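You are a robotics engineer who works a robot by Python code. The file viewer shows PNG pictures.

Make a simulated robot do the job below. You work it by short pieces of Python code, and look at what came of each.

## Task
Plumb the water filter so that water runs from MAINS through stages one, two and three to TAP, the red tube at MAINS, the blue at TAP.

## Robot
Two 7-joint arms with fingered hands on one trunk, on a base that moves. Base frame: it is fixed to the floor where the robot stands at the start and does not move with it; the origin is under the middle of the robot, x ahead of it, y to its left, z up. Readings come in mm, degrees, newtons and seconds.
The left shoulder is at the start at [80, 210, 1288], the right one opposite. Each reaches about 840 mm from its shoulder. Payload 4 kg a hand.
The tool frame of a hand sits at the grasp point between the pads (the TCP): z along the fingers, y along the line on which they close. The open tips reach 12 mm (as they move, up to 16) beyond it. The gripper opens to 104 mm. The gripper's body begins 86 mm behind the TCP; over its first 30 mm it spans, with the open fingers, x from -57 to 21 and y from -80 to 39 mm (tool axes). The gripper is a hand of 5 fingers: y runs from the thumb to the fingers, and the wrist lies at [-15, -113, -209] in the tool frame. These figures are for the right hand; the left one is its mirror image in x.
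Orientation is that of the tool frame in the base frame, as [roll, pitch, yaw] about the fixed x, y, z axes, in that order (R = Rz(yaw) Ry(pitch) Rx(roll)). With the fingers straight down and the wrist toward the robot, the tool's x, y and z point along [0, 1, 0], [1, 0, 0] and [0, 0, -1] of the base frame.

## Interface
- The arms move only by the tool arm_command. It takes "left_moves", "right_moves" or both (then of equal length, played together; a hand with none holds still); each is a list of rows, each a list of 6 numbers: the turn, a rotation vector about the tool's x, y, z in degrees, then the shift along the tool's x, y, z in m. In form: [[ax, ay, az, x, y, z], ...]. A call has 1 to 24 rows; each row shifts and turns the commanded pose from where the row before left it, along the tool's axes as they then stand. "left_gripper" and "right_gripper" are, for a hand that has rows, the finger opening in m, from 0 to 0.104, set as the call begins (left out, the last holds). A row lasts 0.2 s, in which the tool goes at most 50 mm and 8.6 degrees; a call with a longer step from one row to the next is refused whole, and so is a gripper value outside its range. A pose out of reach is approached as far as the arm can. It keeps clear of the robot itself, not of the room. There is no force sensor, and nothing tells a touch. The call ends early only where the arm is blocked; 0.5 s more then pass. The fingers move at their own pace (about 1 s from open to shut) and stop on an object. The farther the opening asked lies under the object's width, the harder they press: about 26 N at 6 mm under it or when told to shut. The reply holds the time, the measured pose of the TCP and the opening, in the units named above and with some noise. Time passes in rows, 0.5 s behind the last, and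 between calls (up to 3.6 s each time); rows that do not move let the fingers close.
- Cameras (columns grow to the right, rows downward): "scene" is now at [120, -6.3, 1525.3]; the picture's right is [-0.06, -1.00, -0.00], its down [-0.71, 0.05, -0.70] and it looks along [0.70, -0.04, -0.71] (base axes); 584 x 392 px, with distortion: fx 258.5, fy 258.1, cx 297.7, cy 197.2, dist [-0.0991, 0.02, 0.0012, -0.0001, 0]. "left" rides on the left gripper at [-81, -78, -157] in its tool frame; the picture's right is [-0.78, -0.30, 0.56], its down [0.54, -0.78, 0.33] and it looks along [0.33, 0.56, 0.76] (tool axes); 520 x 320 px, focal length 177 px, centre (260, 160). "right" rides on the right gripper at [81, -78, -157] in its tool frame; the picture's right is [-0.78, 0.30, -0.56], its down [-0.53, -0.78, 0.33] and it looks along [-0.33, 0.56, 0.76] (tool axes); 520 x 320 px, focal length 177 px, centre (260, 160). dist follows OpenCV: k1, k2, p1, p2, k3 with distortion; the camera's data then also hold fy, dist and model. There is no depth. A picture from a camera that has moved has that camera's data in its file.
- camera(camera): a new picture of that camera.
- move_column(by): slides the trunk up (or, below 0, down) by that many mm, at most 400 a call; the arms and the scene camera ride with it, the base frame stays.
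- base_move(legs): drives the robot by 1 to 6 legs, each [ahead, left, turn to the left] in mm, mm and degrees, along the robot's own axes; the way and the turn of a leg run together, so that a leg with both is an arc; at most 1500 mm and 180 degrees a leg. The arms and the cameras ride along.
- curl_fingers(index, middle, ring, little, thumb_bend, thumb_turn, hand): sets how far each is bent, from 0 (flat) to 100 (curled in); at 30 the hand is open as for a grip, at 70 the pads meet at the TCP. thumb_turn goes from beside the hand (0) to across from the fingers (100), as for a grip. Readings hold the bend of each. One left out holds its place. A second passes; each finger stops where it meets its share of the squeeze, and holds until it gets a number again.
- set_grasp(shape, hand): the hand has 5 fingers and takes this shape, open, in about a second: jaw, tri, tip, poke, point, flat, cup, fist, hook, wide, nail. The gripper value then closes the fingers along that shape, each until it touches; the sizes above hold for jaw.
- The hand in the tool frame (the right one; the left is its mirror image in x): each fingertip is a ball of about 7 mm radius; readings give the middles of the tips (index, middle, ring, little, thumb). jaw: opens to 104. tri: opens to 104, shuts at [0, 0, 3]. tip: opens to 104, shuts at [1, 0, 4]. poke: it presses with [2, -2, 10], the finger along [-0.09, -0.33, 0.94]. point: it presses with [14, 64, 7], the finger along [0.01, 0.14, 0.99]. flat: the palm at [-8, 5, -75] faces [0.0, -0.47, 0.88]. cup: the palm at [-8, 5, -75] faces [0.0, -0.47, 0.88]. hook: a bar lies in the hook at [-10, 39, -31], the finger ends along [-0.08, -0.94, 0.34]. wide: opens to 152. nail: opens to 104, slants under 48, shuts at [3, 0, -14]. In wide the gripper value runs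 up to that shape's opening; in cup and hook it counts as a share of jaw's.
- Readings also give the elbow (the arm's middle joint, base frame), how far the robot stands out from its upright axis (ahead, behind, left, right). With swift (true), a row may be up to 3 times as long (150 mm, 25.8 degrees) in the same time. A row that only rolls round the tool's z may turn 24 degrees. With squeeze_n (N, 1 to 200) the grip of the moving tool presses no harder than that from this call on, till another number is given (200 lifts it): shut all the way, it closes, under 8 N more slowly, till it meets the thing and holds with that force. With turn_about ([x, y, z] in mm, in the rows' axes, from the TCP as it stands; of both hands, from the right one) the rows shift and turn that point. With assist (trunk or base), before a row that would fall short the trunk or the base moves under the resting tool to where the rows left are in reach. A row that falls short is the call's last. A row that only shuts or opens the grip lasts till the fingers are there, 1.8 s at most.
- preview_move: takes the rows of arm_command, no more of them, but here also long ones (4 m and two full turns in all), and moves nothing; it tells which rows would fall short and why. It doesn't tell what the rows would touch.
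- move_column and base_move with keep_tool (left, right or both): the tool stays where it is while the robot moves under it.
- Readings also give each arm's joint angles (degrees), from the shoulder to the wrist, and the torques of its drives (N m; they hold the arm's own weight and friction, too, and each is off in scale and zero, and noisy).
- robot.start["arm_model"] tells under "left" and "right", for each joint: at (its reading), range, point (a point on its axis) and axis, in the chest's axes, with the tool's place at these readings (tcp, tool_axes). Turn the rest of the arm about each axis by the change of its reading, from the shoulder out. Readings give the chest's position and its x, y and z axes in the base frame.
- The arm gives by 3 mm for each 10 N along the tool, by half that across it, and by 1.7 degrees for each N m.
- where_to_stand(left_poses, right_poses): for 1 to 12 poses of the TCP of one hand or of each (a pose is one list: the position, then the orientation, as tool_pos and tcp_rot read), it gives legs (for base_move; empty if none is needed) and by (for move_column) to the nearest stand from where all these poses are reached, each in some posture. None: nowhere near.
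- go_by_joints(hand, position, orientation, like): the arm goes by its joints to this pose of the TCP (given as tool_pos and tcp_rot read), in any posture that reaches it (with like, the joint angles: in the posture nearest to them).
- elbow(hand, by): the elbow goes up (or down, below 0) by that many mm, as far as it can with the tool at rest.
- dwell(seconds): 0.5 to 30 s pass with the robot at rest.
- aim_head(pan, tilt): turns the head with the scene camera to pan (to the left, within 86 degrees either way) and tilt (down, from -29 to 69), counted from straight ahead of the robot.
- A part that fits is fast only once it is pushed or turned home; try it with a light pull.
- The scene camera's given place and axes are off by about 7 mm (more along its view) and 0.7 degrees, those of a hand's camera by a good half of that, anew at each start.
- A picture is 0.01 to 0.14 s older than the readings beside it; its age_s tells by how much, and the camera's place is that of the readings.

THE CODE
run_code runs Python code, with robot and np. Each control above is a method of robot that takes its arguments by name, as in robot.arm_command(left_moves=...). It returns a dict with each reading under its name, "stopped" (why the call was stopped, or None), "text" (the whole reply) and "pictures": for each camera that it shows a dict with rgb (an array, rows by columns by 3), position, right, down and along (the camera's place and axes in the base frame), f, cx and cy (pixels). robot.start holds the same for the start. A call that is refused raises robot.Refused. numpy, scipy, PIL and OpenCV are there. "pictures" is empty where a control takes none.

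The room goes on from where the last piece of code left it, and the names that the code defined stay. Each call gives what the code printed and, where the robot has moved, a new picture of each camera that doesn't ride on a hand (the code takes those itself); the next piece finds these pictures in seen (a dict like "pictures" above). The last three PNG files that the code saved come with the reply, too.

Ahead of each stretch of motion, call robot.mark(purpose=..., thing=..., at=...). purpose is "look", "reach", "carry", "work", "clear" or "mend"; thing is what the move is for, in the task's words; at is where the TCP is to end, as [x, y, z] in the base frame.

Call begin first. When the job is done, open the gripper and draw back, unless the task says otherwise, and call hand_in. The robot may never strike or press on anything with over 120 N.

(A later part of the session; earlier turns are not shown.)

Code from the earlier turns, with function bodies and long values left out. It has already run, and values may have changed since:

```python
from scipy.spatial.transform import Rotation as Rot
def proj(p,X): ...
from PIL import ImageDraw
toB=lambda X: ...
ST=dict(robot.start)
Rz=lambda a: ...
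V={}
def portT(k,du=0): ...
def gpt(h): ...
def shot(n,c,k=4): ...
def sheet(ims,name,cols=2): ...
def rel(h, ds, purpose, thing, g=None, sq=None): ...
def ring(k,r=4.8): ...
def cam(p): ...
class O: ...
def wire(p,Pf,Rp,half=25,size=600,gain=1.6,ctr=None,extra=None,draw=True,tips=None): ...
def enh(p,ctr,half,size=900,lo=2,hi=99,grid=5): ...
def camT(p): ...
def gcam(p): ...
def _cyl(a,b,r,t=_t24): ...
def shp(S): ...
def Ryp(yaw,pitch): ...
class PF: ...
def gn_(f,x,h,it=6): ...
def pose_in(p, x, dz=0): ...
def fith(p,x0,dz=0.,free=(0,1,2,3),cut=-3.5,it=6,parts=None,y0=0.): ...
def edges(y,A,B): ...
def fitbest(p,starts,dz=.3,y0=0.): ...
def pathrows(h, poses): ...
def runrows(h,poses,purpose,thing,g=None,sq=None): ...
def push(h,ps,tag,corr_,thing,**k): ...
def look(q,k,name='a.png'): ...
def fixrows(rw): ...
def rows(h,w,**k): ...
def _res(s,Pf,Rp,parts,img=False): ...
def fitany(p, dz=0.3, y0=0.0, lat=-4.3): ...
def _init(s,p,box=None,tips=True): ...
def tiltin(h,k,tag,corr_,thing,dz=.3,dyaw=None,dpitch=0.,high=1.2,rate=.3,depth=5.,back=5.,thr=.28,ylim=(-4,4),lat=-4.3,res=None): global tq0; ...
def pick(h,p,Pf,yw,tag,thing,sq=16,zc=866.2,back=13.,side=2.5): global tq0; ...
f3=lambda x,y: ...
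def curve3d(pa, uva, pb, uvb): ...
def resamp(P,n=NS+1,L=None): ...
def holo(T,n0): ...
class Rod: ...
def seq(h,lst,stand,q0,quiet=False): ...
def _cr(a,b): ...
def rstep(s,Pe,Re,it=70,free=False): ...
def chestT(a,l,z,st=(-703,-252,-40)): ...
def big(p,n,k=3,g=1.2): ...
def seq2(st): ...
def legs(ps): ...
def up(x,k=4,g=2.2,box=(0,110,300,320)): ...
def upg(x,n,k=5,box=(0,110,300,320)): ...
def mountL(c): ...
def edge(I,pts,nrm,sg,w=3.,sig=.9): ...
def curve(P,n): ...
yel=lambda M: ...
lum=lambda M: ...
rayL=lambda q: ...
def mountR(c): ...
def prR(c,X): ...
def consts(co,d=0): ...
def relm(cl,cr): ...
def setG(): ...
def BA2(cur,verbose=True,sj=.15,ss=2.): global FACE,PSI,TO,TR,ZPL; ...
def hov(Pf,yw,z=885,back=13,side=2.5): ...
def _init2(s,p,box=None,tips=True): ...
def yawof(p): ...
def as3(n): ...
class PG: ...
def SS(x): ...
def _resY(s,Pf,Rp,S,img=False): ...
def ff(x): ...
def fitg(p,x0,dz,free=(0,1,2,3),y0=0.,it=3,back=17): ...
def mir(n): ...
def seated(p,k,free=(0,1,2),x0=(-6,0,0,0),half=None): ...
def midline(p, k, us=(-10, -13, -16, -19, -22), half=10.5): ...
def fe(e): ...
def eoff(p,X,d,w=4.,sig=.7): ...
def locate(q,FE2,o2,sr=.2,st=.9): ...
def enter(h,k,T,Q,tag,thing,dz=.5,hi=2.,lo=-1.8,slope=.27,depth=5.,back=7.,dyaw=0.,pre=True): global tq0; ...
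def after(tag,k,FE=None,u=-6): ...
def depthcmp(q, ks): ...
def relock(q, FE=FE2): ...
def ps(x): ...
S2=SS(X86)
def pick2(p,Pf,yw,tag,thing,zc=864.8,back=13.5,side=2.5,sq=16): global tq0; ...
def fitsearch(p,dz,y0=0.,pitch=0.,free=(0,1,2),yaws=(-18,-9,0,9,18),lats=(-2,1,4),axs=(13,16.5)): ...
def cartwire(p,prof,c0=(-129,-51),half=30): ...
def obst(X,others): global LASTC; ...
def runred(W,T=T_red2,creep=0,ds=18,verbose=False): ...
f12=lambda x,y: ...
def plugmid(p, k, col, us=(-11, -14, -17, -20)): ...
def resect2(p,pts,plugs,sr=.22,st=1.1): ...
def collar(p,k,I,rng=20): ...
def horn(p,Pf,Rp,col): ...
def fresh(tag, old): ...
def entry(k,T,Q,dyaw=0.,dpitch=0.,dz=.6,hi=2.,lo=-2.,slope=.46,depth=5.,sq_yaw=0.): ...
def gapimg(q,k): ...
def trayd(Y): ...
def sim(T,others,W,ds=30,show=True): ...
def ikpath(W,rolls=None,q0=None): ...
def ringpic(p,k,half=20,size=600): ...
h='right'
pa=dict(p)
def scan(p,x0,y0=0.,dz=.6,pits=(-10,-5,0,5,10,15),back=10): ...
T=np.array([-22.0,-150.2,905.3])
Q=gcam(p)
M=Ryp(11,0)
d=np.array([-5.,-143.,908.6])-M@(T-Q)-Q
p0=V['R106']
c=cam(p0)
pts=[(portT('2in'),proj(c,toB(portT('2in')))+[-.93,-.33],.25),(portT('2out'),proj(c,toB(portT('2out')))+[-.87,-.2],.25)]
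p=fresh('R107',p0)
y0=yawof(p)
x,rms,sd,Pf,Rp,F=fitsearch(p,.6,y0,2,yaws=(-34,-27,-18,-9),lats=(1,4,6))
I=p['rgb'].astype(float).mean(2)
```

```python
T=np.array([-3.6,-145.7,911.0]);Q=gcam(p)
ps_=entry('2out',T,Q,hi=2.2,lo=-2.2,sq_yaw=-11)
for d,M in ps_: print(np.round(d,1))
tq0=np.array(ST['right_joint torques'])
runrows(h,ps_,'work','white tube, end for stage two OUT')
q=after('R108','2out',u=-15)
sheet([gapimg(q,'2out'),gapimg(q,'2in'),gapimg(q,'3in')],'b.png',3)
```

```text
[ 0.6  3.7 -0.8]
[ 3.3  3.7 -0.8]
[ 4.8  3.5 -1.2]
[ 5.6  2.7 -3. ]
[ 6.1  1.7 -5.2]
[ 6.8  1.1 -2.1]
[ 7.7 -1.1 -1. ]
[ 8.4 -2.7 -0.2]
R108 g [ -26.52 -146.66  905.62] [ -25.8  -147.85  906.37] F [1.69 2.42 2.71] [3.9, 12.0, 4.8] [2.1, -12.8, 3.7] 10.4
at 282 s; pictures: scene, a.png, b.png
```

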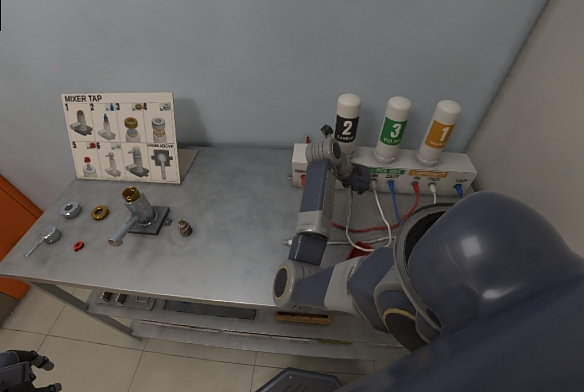

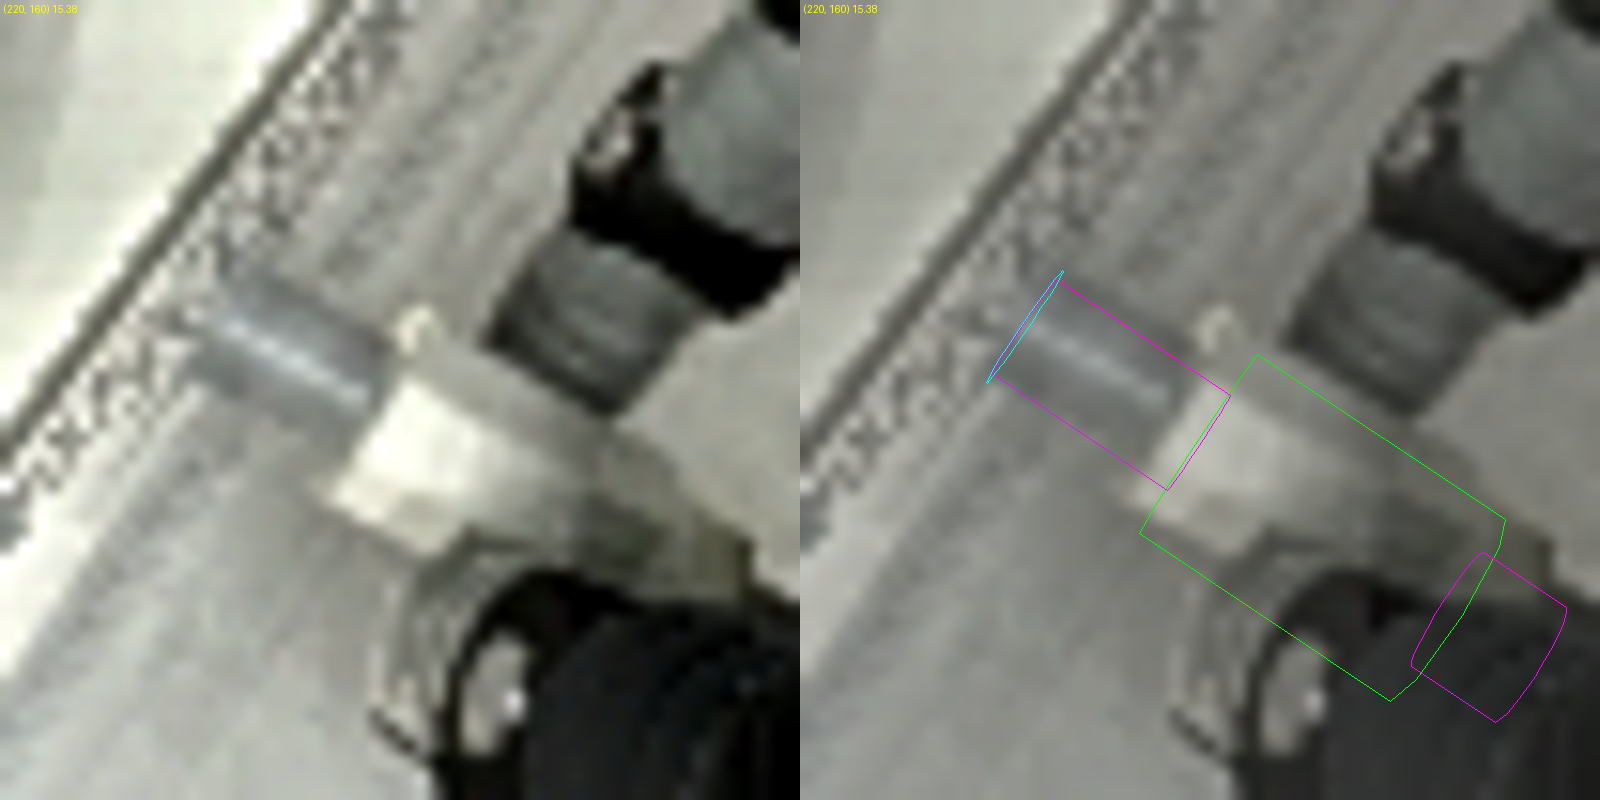

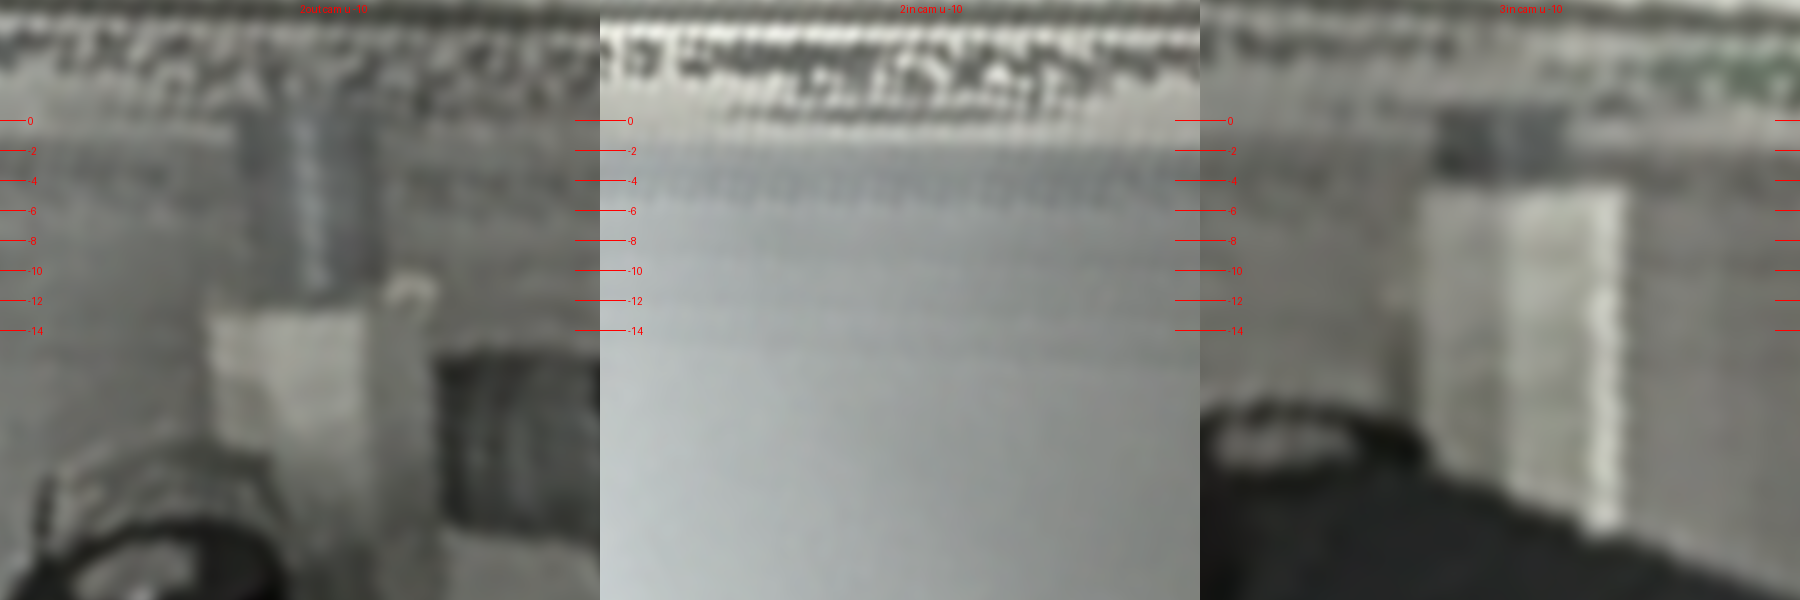

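```python
rel(h,[(2,.4,.6),(3,.4,.5),(3,0,0),(3,0,0),(2,0,0),(1,0,0)],'work','white tube, end for stage two OUT')
q=after('R109','2out',u=-5.3)
sheet([gapimg(q,'2out'),gapimg(q,'3in'),gapimg(q,'3out')],'b.png',3)
```

```text
pinch [ -19.15 -149.58  907.11] moved [ 7.39 -2.91  1.5 ] turn [-0.05  0.29 -0.2 ] open 10.7 stopped None tq [-1.68, 13.83, -6.11, 4.01, 0.78, 3.84, 0.43]
R109 g [ -19.15 -149.58  907.11] [ -17.34 -150.06  906.89] F [14.27  4.38  1.15] [3.9, 12.0, 4.8] [-3.4, -13.3, 1.9] 10.7
at 284 s; pictures: scene, a.png, b.png
```

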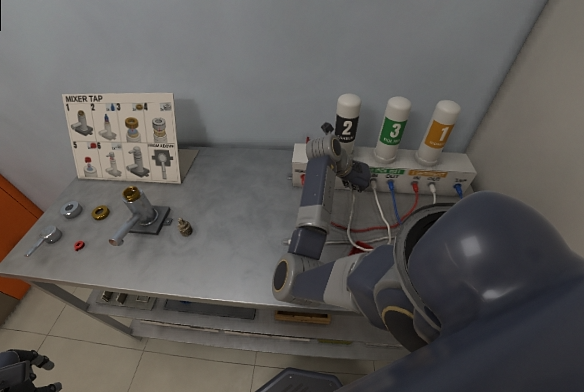

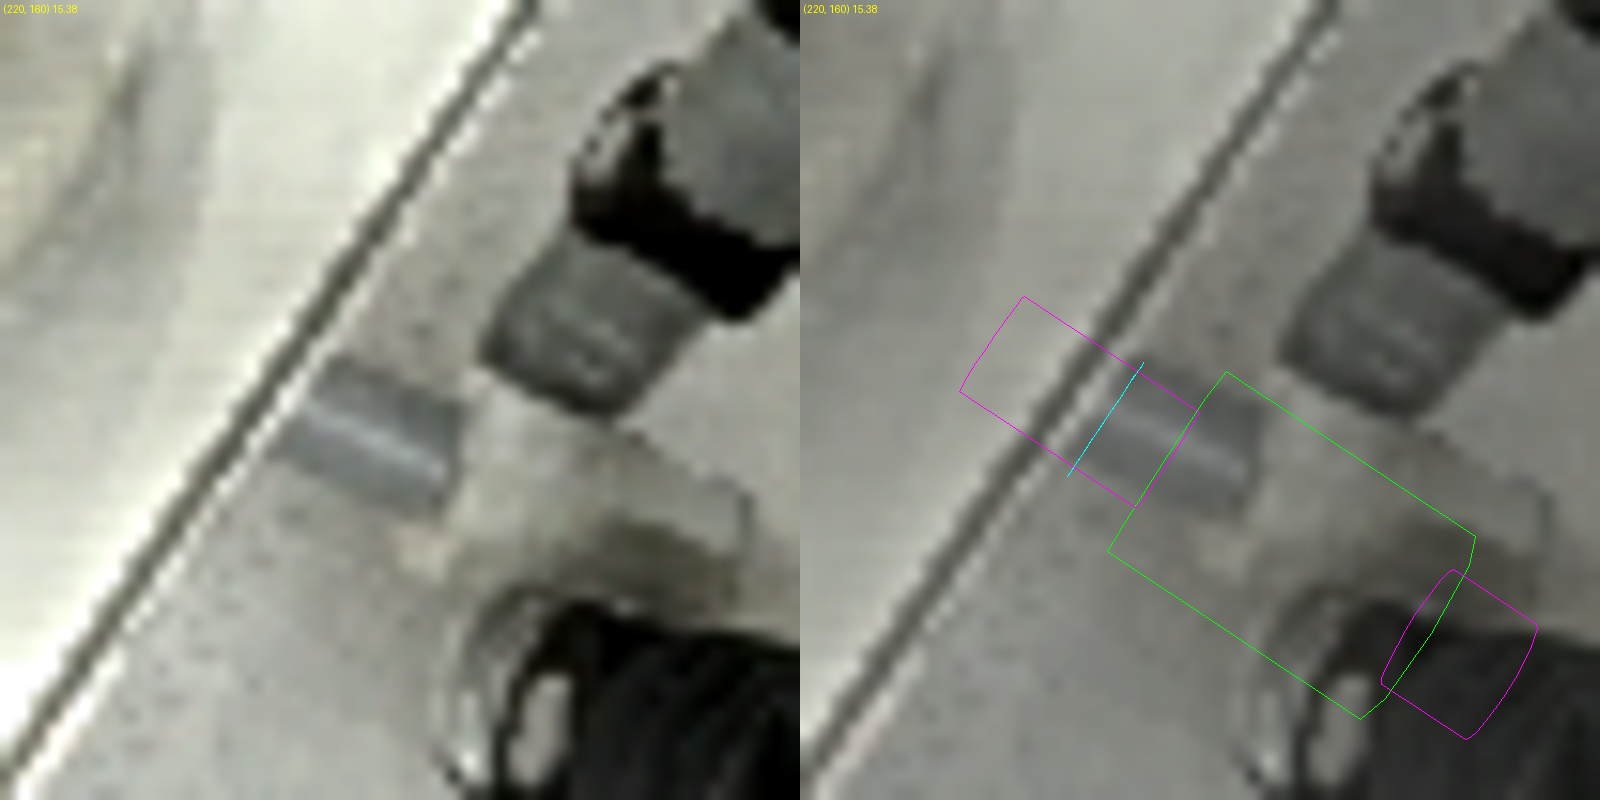

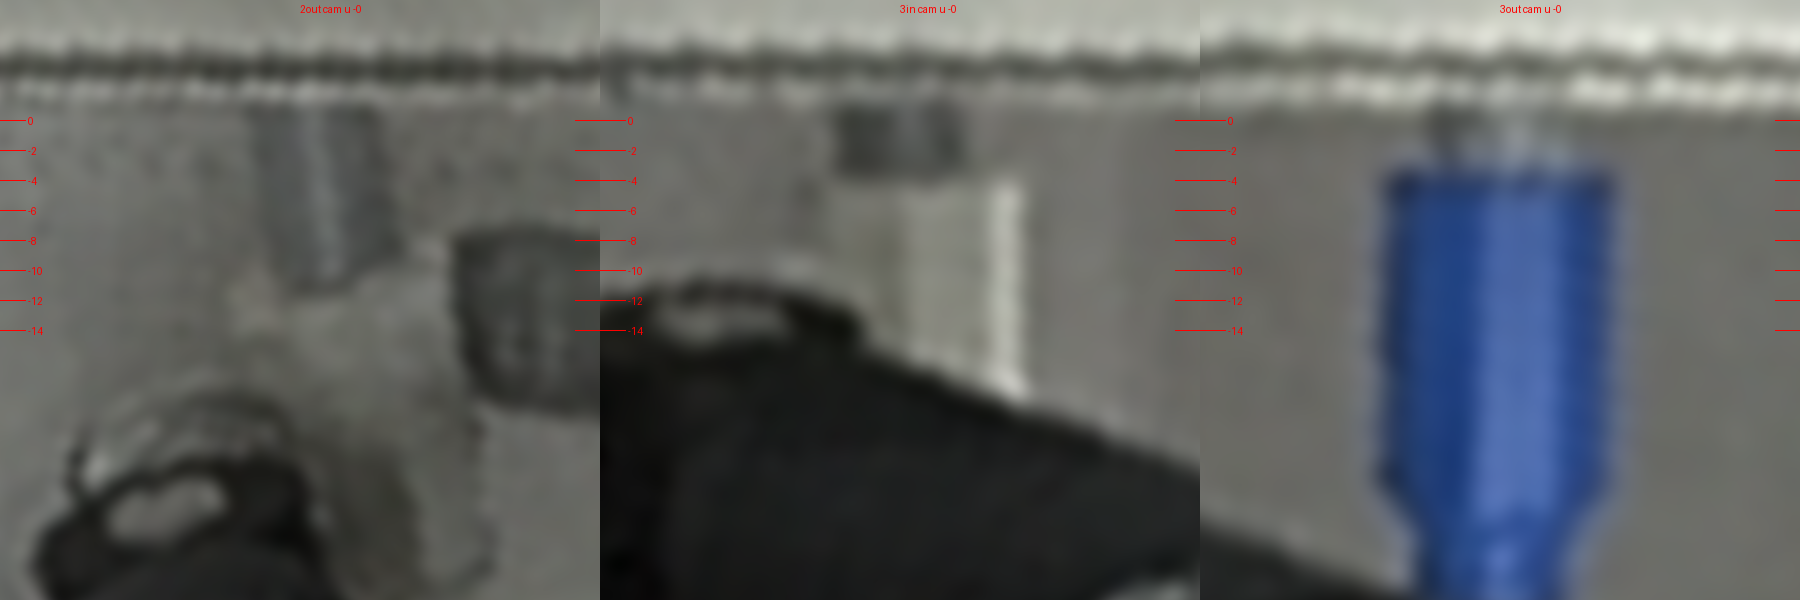

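```python
rel(h,[(-2,1.5,0),(-.5,1.5,0),(0,.5,0)],'work','white tube, end for stage two OUT')
q=after('R110','2out',u=-9)
sheet([gapimg(q,'2out'),gapimg(q,'3in'),gapimg(q,'3out')],'b.png',3)
```

```text
pinch [ -15.34 -145.7   906.53] moved [ 3.78  3.87 -0.6 ] turn [-0.04 -0.31  0.27] open 11.5 stopped None tq [-1.27, 11.96, -4.75, 3.76, 0.26, 2.17, 0.22]
R110 g [ -15.34 -145.7   906.53] [ -15.23 -145.12  907.28] F [6.8  3.51 0.85] [3.9, 12.0, 4.8] [4.1, -14.2, 3.2] 11.5
at 285 s; pictures: scene, a.png, b.png
```

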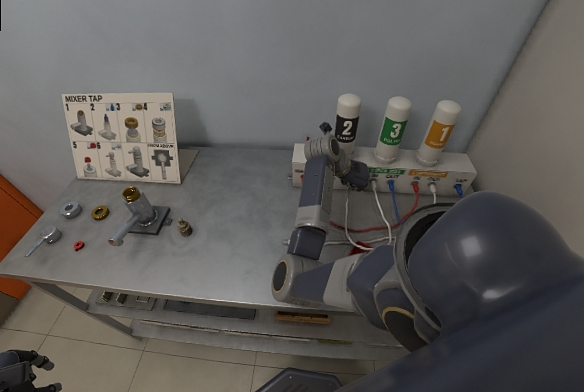

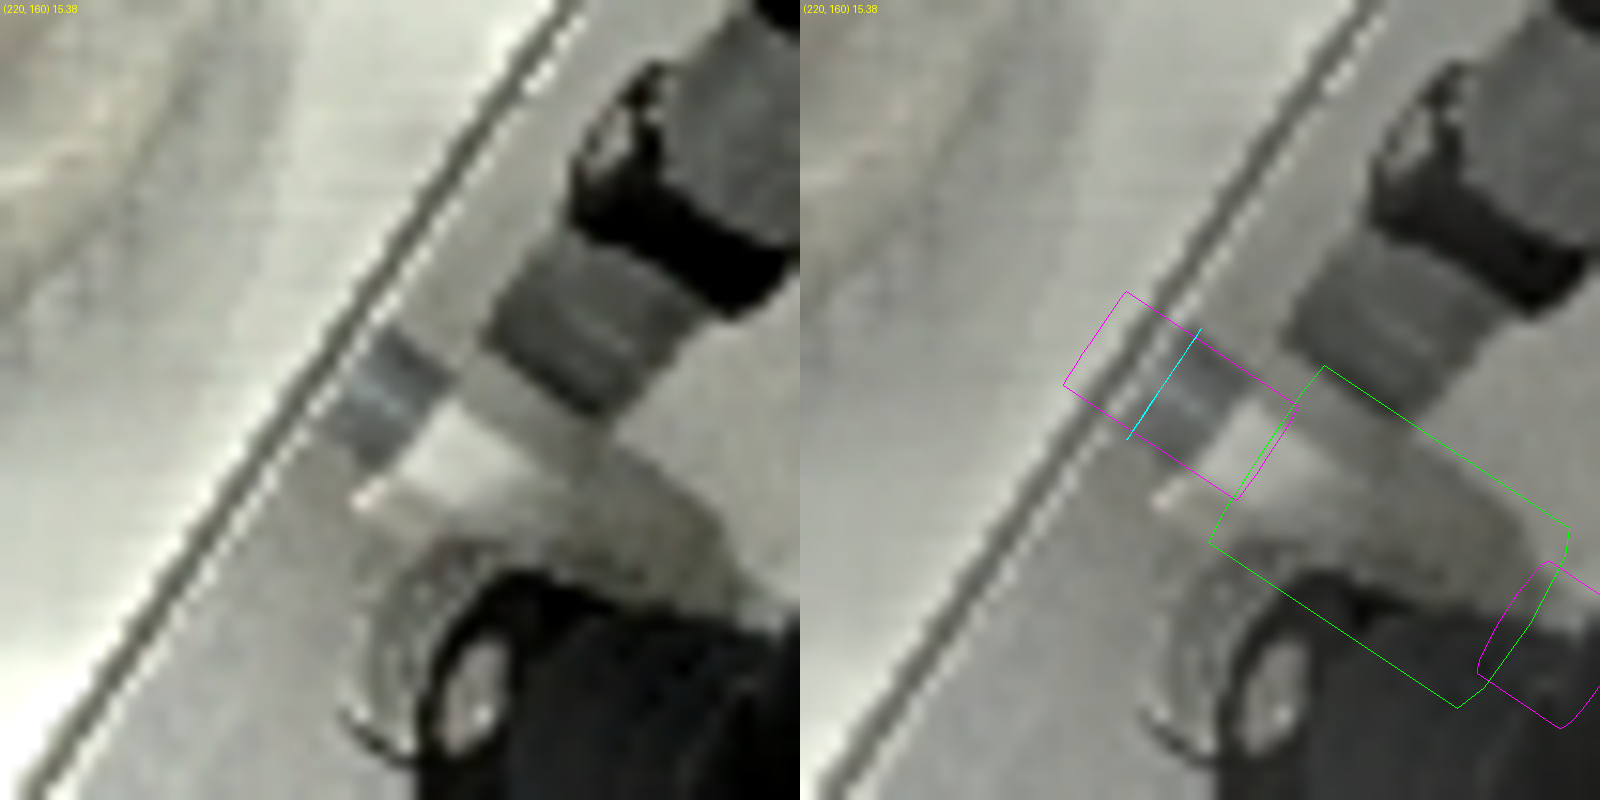

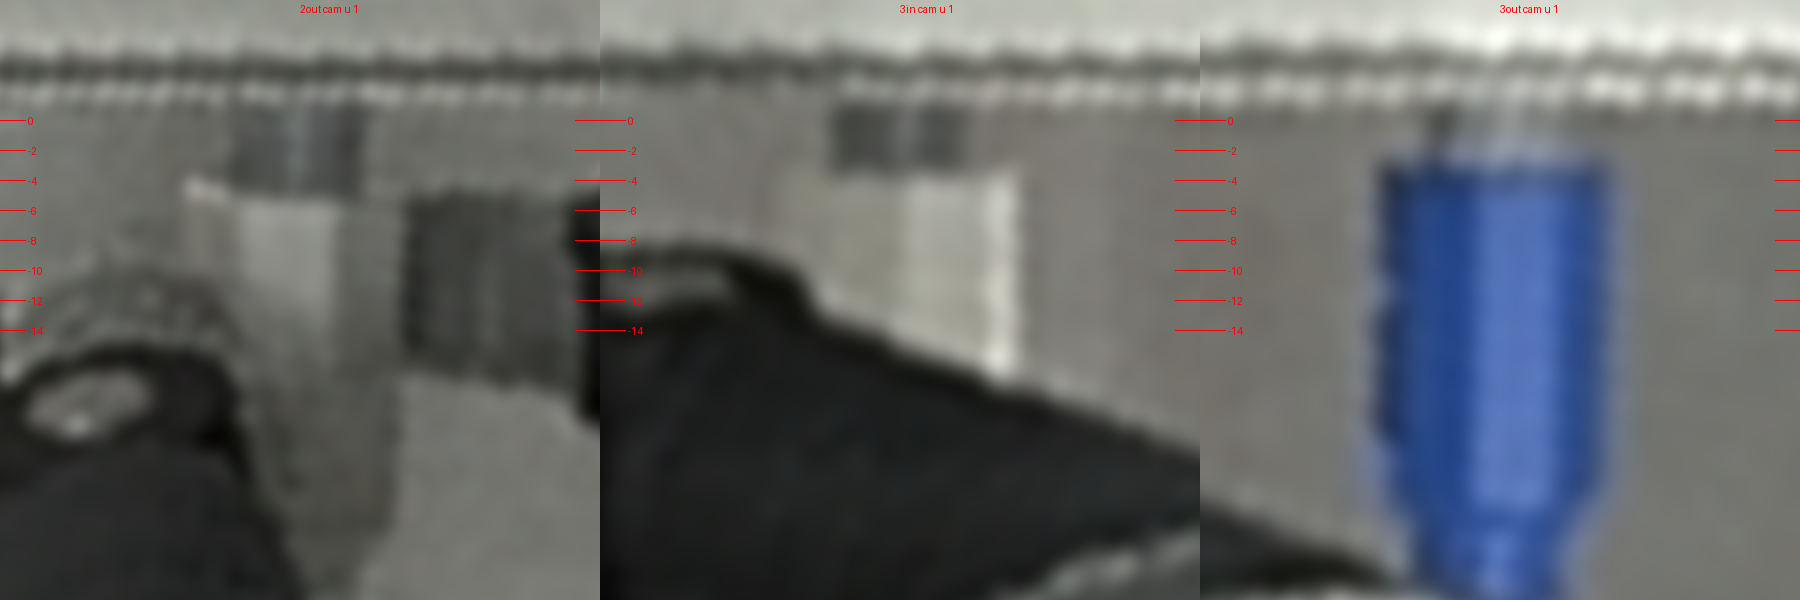

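```python
rel(h,[(2,0,0),(2,0,0),(1.5,0,0)],'work','white tube, end for stage two OUT')
q=after('R111','2out',u=-5.3)
sheet([gapimg(q,'2out'),gapimg(q,'3in'),gapimg(q,'3out')],'b.png',3)
```

```text
pinch [ -14.22 -145.01  906.92] moved [1.15 0.7  0.4 ] turn [-0.04  0.2  -0.2 ] open 11.5 stopped None tq [-0.45, 13.12, -5.35, 3.9, 0.27, 3.23, 0.34]
R111 g [ -14.22 -145.01  906.92] [ -12.89 -145.86  907.82] F [11.73  2.63  0.83] [3.9, 12.0, 4.8] [2.8, -14.1, 3.2] 11.5
at 286 s; pictures: scene, a.png, b.png
```

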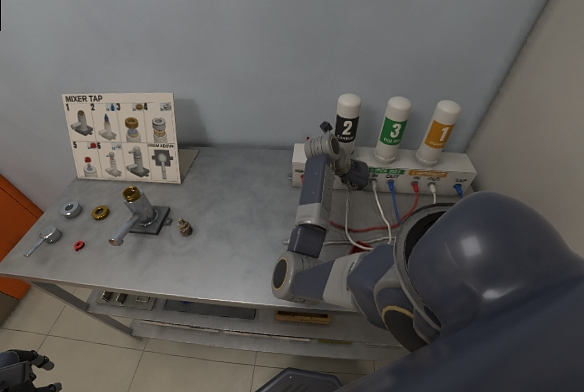

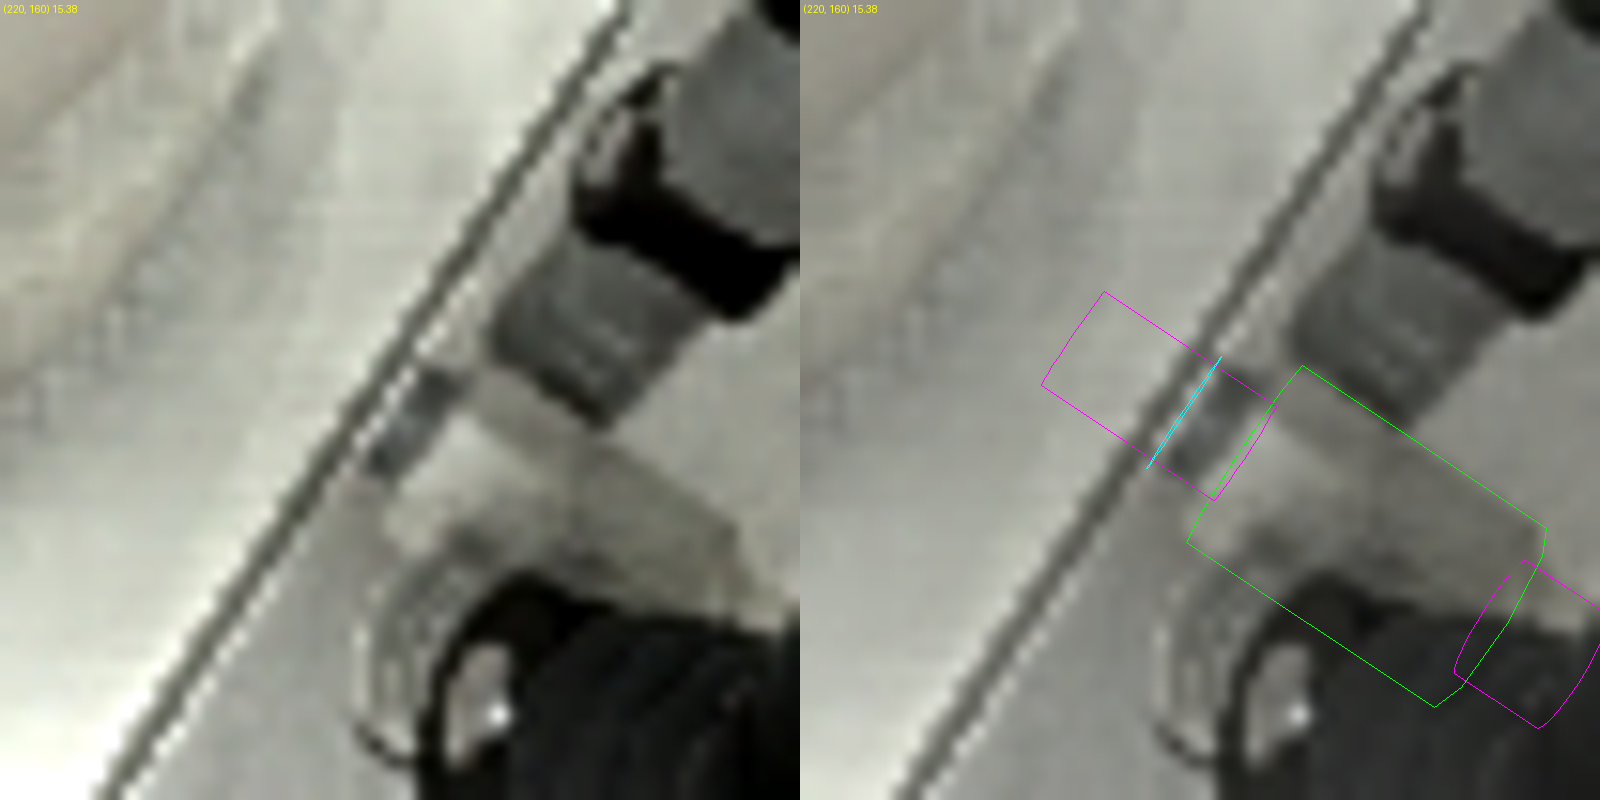

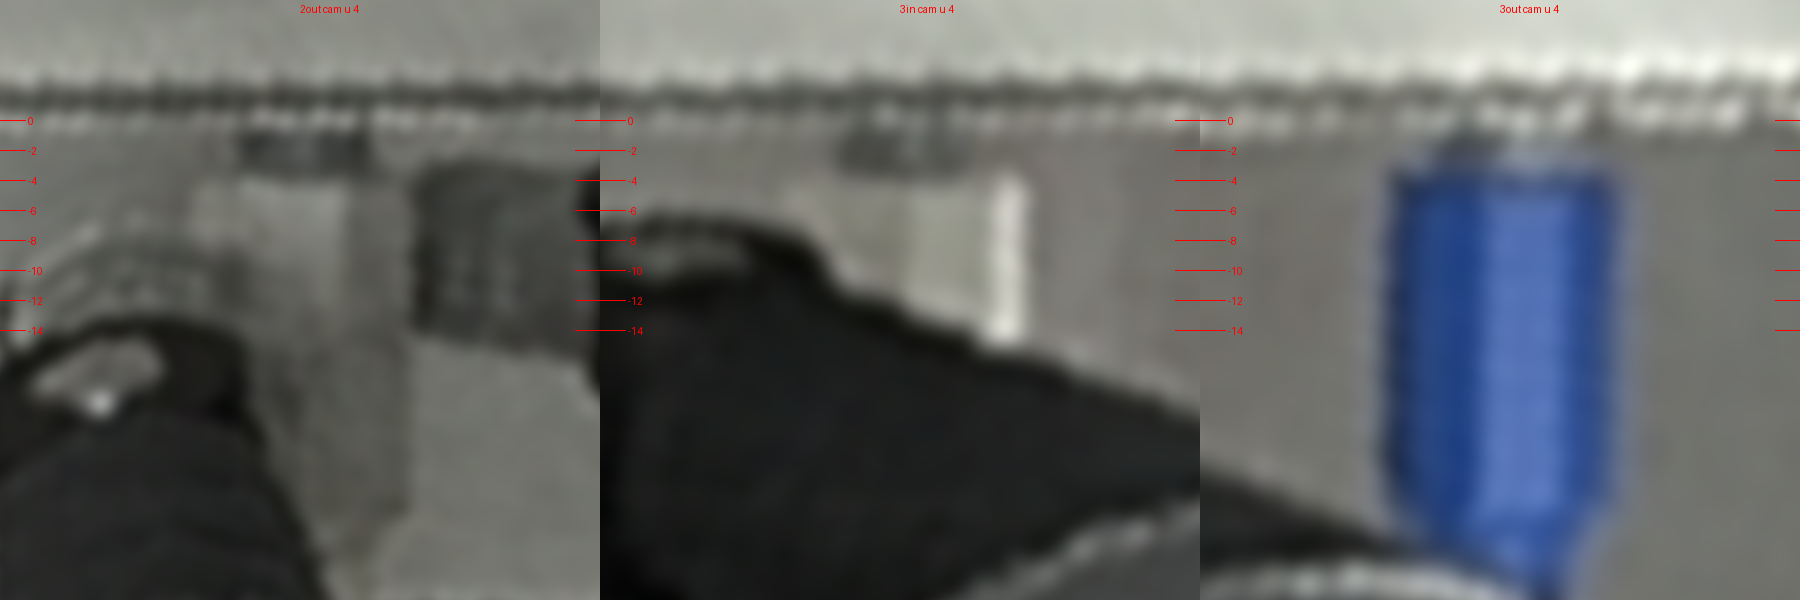

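```python
rel(h,[(1.5,0,0),(0,0,0),(-4,0,0),(-4,-.5,0),(-4,-.5,0),(-2.5,0,0)],'work','white tube, end for stage two OUT')
q=after('R112','2out',u=-5.3)
sheet([gapimg(q,'2out'),gapimg(q,'3in'),gapimg(q,'3out')],'b.png',3)
```

```text
pinch [ -16.89 -145.48  906.54] moved [-2.74 -0.51 -0.41] turn [ 0.22 -0.67  0.53] open 11.4 stopped None tq [-1.37, 7.99, -2.31, 4.31, -0.52, -0.89, -0.23]
R112 g [ -16.89 -145.48  906.54] [ -18.12 -144.94  907.48] F [-7.54  2.49  1.33] [1.0, 11.2, 4.8] [6.4, -12.7, 3.1] 11.4
at 287 s; pictures: scene, a.png, b.png
```

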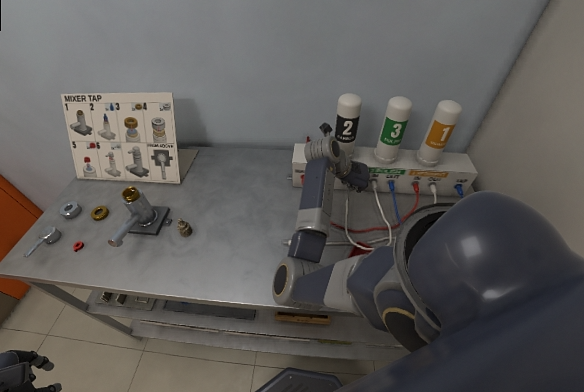

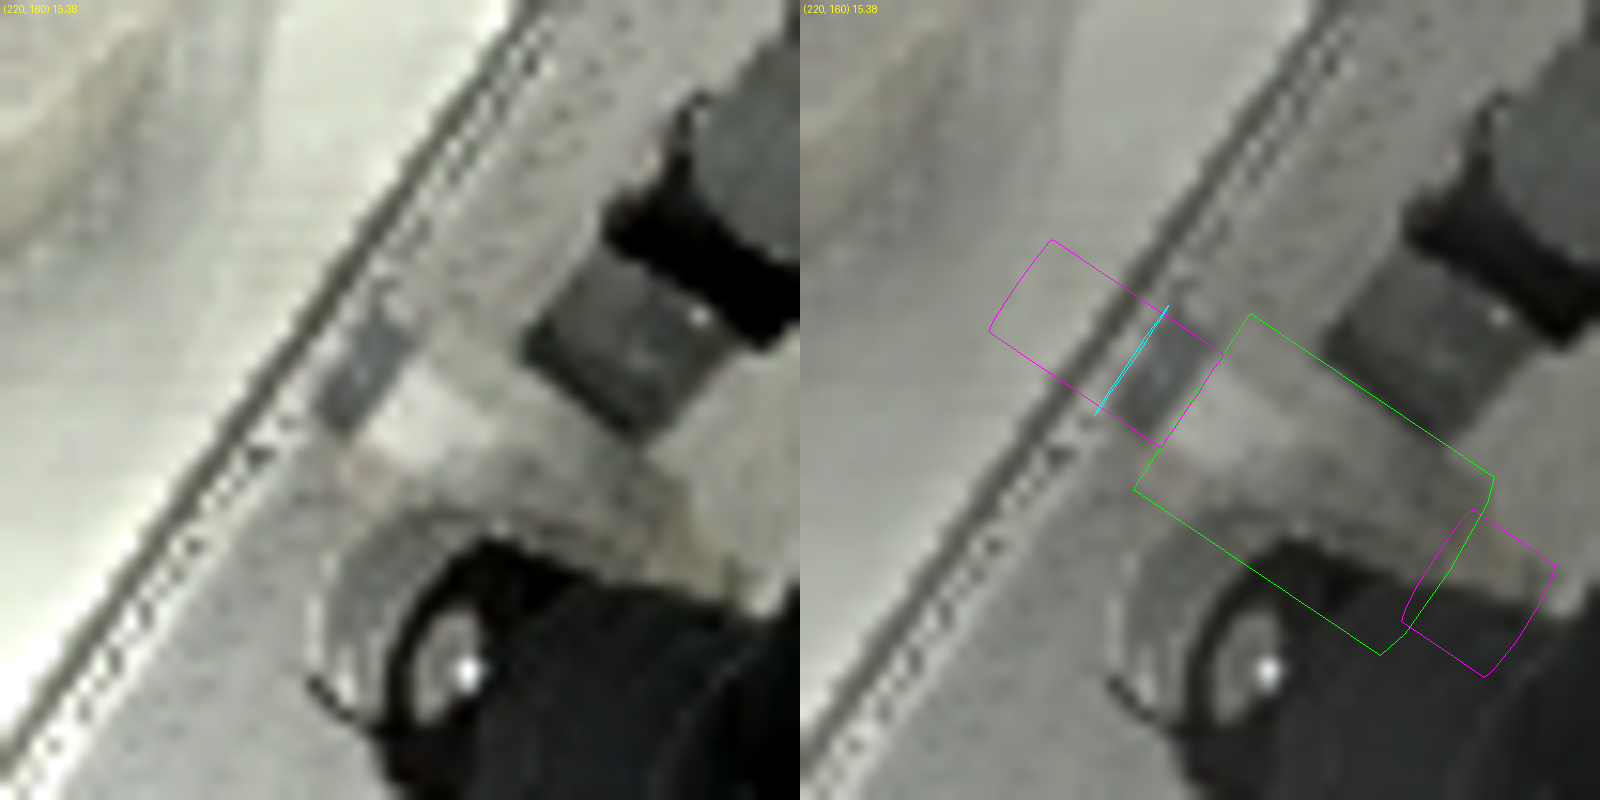

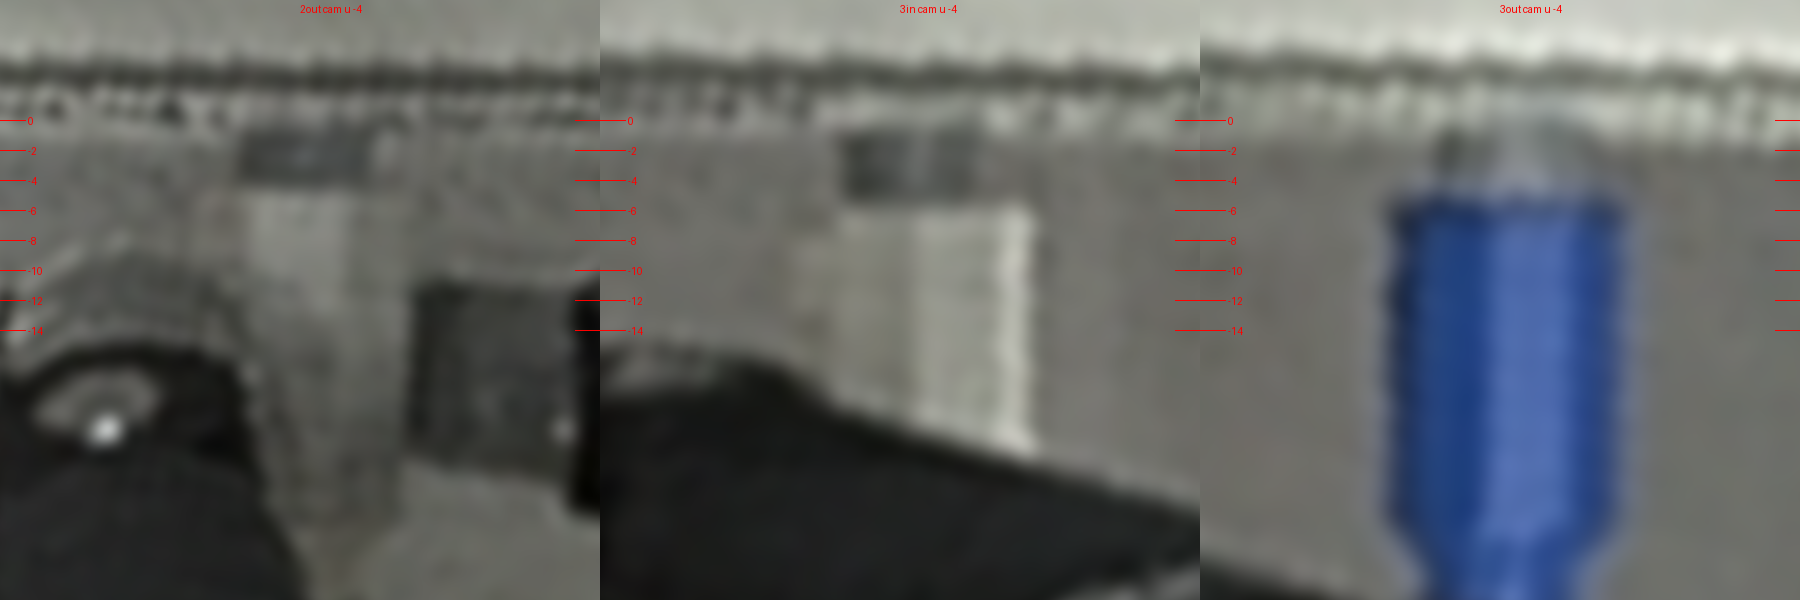

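```python
for n,q_ in V.items():
    if q_['cam']!='scene':
        o=camT(q_)[0]
        if o[0]>-110 and o[2]<1200:
            g_=gcam(q_) if 'st' in q_ else None
            print(n,np.round(o),np.round(g_,1) if g_ is not None else None, q_['st'][q_['cam']+'_opening'] if 'st' in q_ else '')
```

```text
L7 [ -48. -369. 1102.] [ -37.9 -414.4  907.5] 3.8
L12 [ -52. -373. 1105.] [ -42.7 -411.4  908.4] 10.2
L13 [ -52. -373. 1105.] [ -42.7 -411.4  908.5] 10.2
L17 [ -57. -388. 1107.] [ -47.8 -414.2  908.8] 9.2
L18 [ -57. -388. 1107.] [ -47.9 -414.1  908.9] 0.0
L19 [ -58. -388. 1106.] [ -49.  -414.2  907.7] 0.0
L22 [ -45. -491. 1092.] [ -50.6 -411.9  908.1] 10.5
L23 [ -44. -493. 1092.] [ -49.5 -413.3  908.7] 10.5
L24 [ -21. -489. 1091.] [ -31.7 -409.6  907.4] 10.6
L25 [ -11. -487. 1092.] [ -21.8 -407.9  908.3] 10.5
L26 [  -0. -490. 1092.] [ -12.5 -409.8  908.6] 10.5
L27 [  -0. -490. 1092.] [ -12.5 -409.8  908.6] 10.5
La [  -5. -488. 1093.] [ -15.7 -409.2  909.8] 10.4
Lb [ -25. -487. 1092.] [ -35.6 -407.3  908.1] 21.9
L31 [ -45. -434. 1089.] [ -51.2 -353.1  906.7] 10.3
L32 [ -25. -436. 1094.] [ -34.2 -356.1  910.6] 0.1
L33 [ -25. -435. 1093.] [ -34.4 -354.6  909.6] 0.1
L41 [  18. -437. 1079.] [ -42.7 -352.5  908. ] 9.1
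L42 [  16. -437. 1079.] [ -44.3 -352.3  907.5] 9.1
L43 [  17. -437. 1079.] [ -43.1 -352.7  907.6] 9.1
L44 [  16. -437. 1039.] [ -44.2 -352.6  867.2] 9.5
L45 [  16. -443. 1072.] [ -46.4 -351.9  905.5] 7.9
L46 [  16. -443. 1072.] [ -46.4 -352.   905.3] 7.9
L46b [  30. -442. 1076.] [ -26.9 -352.1  907.3] 7.2
L47 [  -1. -440. 1087.] [ -22.2 -350.2  909.5] 6.7
L48 [   3. -444. 1086.] [ -18.1 -354.4  908. ] 6.8
L49 [   4. -444. 1086.] [ -17.9 -354.8  908. ] 6.8
L50 [  -1. -443. 1086.] [ -19.6 -353.6  908. ] 6.8
L55 [ -18. -306. 1069.] [ -84.2 -215.9  903.3] 9.2
L55x [ -17. -307. 1070.] [ -83.4 -216.7  904.1] 9.2
L56 [ -18. -307. 1070.] [ -83.6 -217.3  904.2] 9.2
L56b [  15. -308. 1081.] [ -28.6 -216.4  909. ] 8.8
L57 [   0. -311. 1085.] [ -22.5 -220.   907.9] 8.7
L58 [   3. -310. 1086.] [ -19.6 -218.9  908.9] 8.8
L59 [  -2. -311. 1085.] [ -23.1 -220.2  908.4] 8.9
L62 [  10. -310. 1092.] [ -50.2 -273.3  905.1] 10.2
L62b [  17. -309. 1098.] [ -26.3 -272.7  906.2] 10.2
L63 [  -2. -310. 1105.] [ -17.5 -273.6  908.4] 8.4
L64 [   1. -310. 1105.] [ -14.3 -274.   908.8] 8.0
L65 [   1. -311. 1106.] [ -14.5 -274.5  909.7] 8.2
L66 [  -3. -311. 1105.] [ -15.7 -275.   908.3] 8.3
R70 [-105.  248. 1059.] [-42.5 166.5 884.2] 30.6
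R71 [-105.  250. 1042.] [-42.1 168.6 867.4] 11.8
R72 [-105.  250. 1042.] [-42.1 168.6 867.4] 11.8
R73 [-106.  249. 1041.] [-43.1 167.7 866.3] 15.4
R74 [-106.  249. 1040.] [-43.3 167.4 865.8] 14.3
R75 [-106.  249. 1040.] [-43.3 167.4 865.8] 14.3
R76 [-106.  249. 1042.] [-43.5 167.9 867.7] 14.3
R77 [-106.  249. 1042.] [-43.5 167.8 867.7] 13.8
R79 [ -21. -456. 1092.] [ -84.4 -503.1  905.3] 13.1
R80 [  -1. -452. 1097.] [ -37.1 -499.6  902.8] 13.1
R81 [   9. -453. 1101.] [ -26.4 -501.2  907.4] 13.1
R82 [   4. -455. 1105.] [ -18.6 -501.9  908.7] 13.2
R83 [   6. -456. 1104.] [ -18.2 -501.3  907.9] 13.5
R84 [   6. -455. 1104.] [ -17.4 -501.3  907.7] 12.8
R85 [   1. -454. 1104.] [ -20.6 -500.1  907.6] 12.6
R90 [ -11.   80. 1086.] [-45.2  -2.6 904.4] 8.2
R91 [ -15.   82. 1089.] [-33.4  -1.2 904.6] 8.3
R92 [ -15.   82. 1089.] [-33.4  -1.2 904.6] 8.3
R93 [   1.   78. 1090.] [-23.6  -3.5 906.3] 8.3
R94 [  10.   79. 1089.] [-16.1  -2.3 905.5] 8.8
R95 [  14.   79. 1091.] [-12.8  -2.5 907.1] 8.4
R96 [  10.   80. 1091.] [-14.4  -1.5 906.9] 8.3
R100 [ -56.  -74. 1180.] [ -82.5 -156.3  997.1] 11.9
R101 [ -18.  -64. 1086.] [ -48.4 -146.1  903.3] 11.9
R102 [ -19.  -64. 1086.] [ -50.3 -145.9  903.7] 11.9
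R103 [ -19.  -64. 1086.] [ -50.3 -145.9  903.7] 11.9
R104 [ -19.  -64. 1086.] [ -50.3 -145.9  903.7] 11.9
R105 [ -19.  -64. 1086.] [ -50.3 -145.9  903.7] 11.9
R106 [ -19.  -58. 1090.] [ -32.9 -144.   907.2] 10.9
R107 [ -19.  -58. 1090.] [ -33.8 -144.1  907.6] 10.9
R108 [ -10.  -62. 1089.] [ -25.8 -147.8  906.4] 10.4
R109 [  -0.  -64. 1089.] [ -17.3 -150.1  906.9] 10.7
R110 [   1.  -59. 1090.] [ -15.2 -145.1  907.3] 11.5
R111 [   4.  -59. 1090.] [ -12.9 -145.9  907.8] 11.5
R112 [  -4.  -59. 1090.] [ -18.1 -144.9  907.5] 11.4
at 287 s; pictures: none, as the robot has not moved
```

```python
def gap2(n,k):
    im=gapimg(V[n],k).crop((100,20,500,420));ImageDraw.Draw(im).text((3,3),n+' '+k+' cam %.0f'%camT(V[n])[0][0],fill=(255,0,0));return im
sheet([gap2(*a) for a in[('L26','1out'),('La','1out'),('L48','1out'),('L50','1out'),('L48','1in'),('L49','1in'),('L50','1in'),('L59','1in'),('L57','3in'),('L58','3in'),('L59','3in'),('L66','3in')]],'a.png',4)
sheet([gap2(*a) for a in[('L63','3out'),('L64','3out'),('L65','3out'),('L66','3out'),('R82','TAP'),('R83','TAP'),('R84','TAP'),('R85','TAP'),('R93','MAINS'),('R94','MAINS'),('R96','MAINS'),('R112','2out')]],'b.png',4)
```

```text
at 287 s; pictures: a.png, b.png
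```

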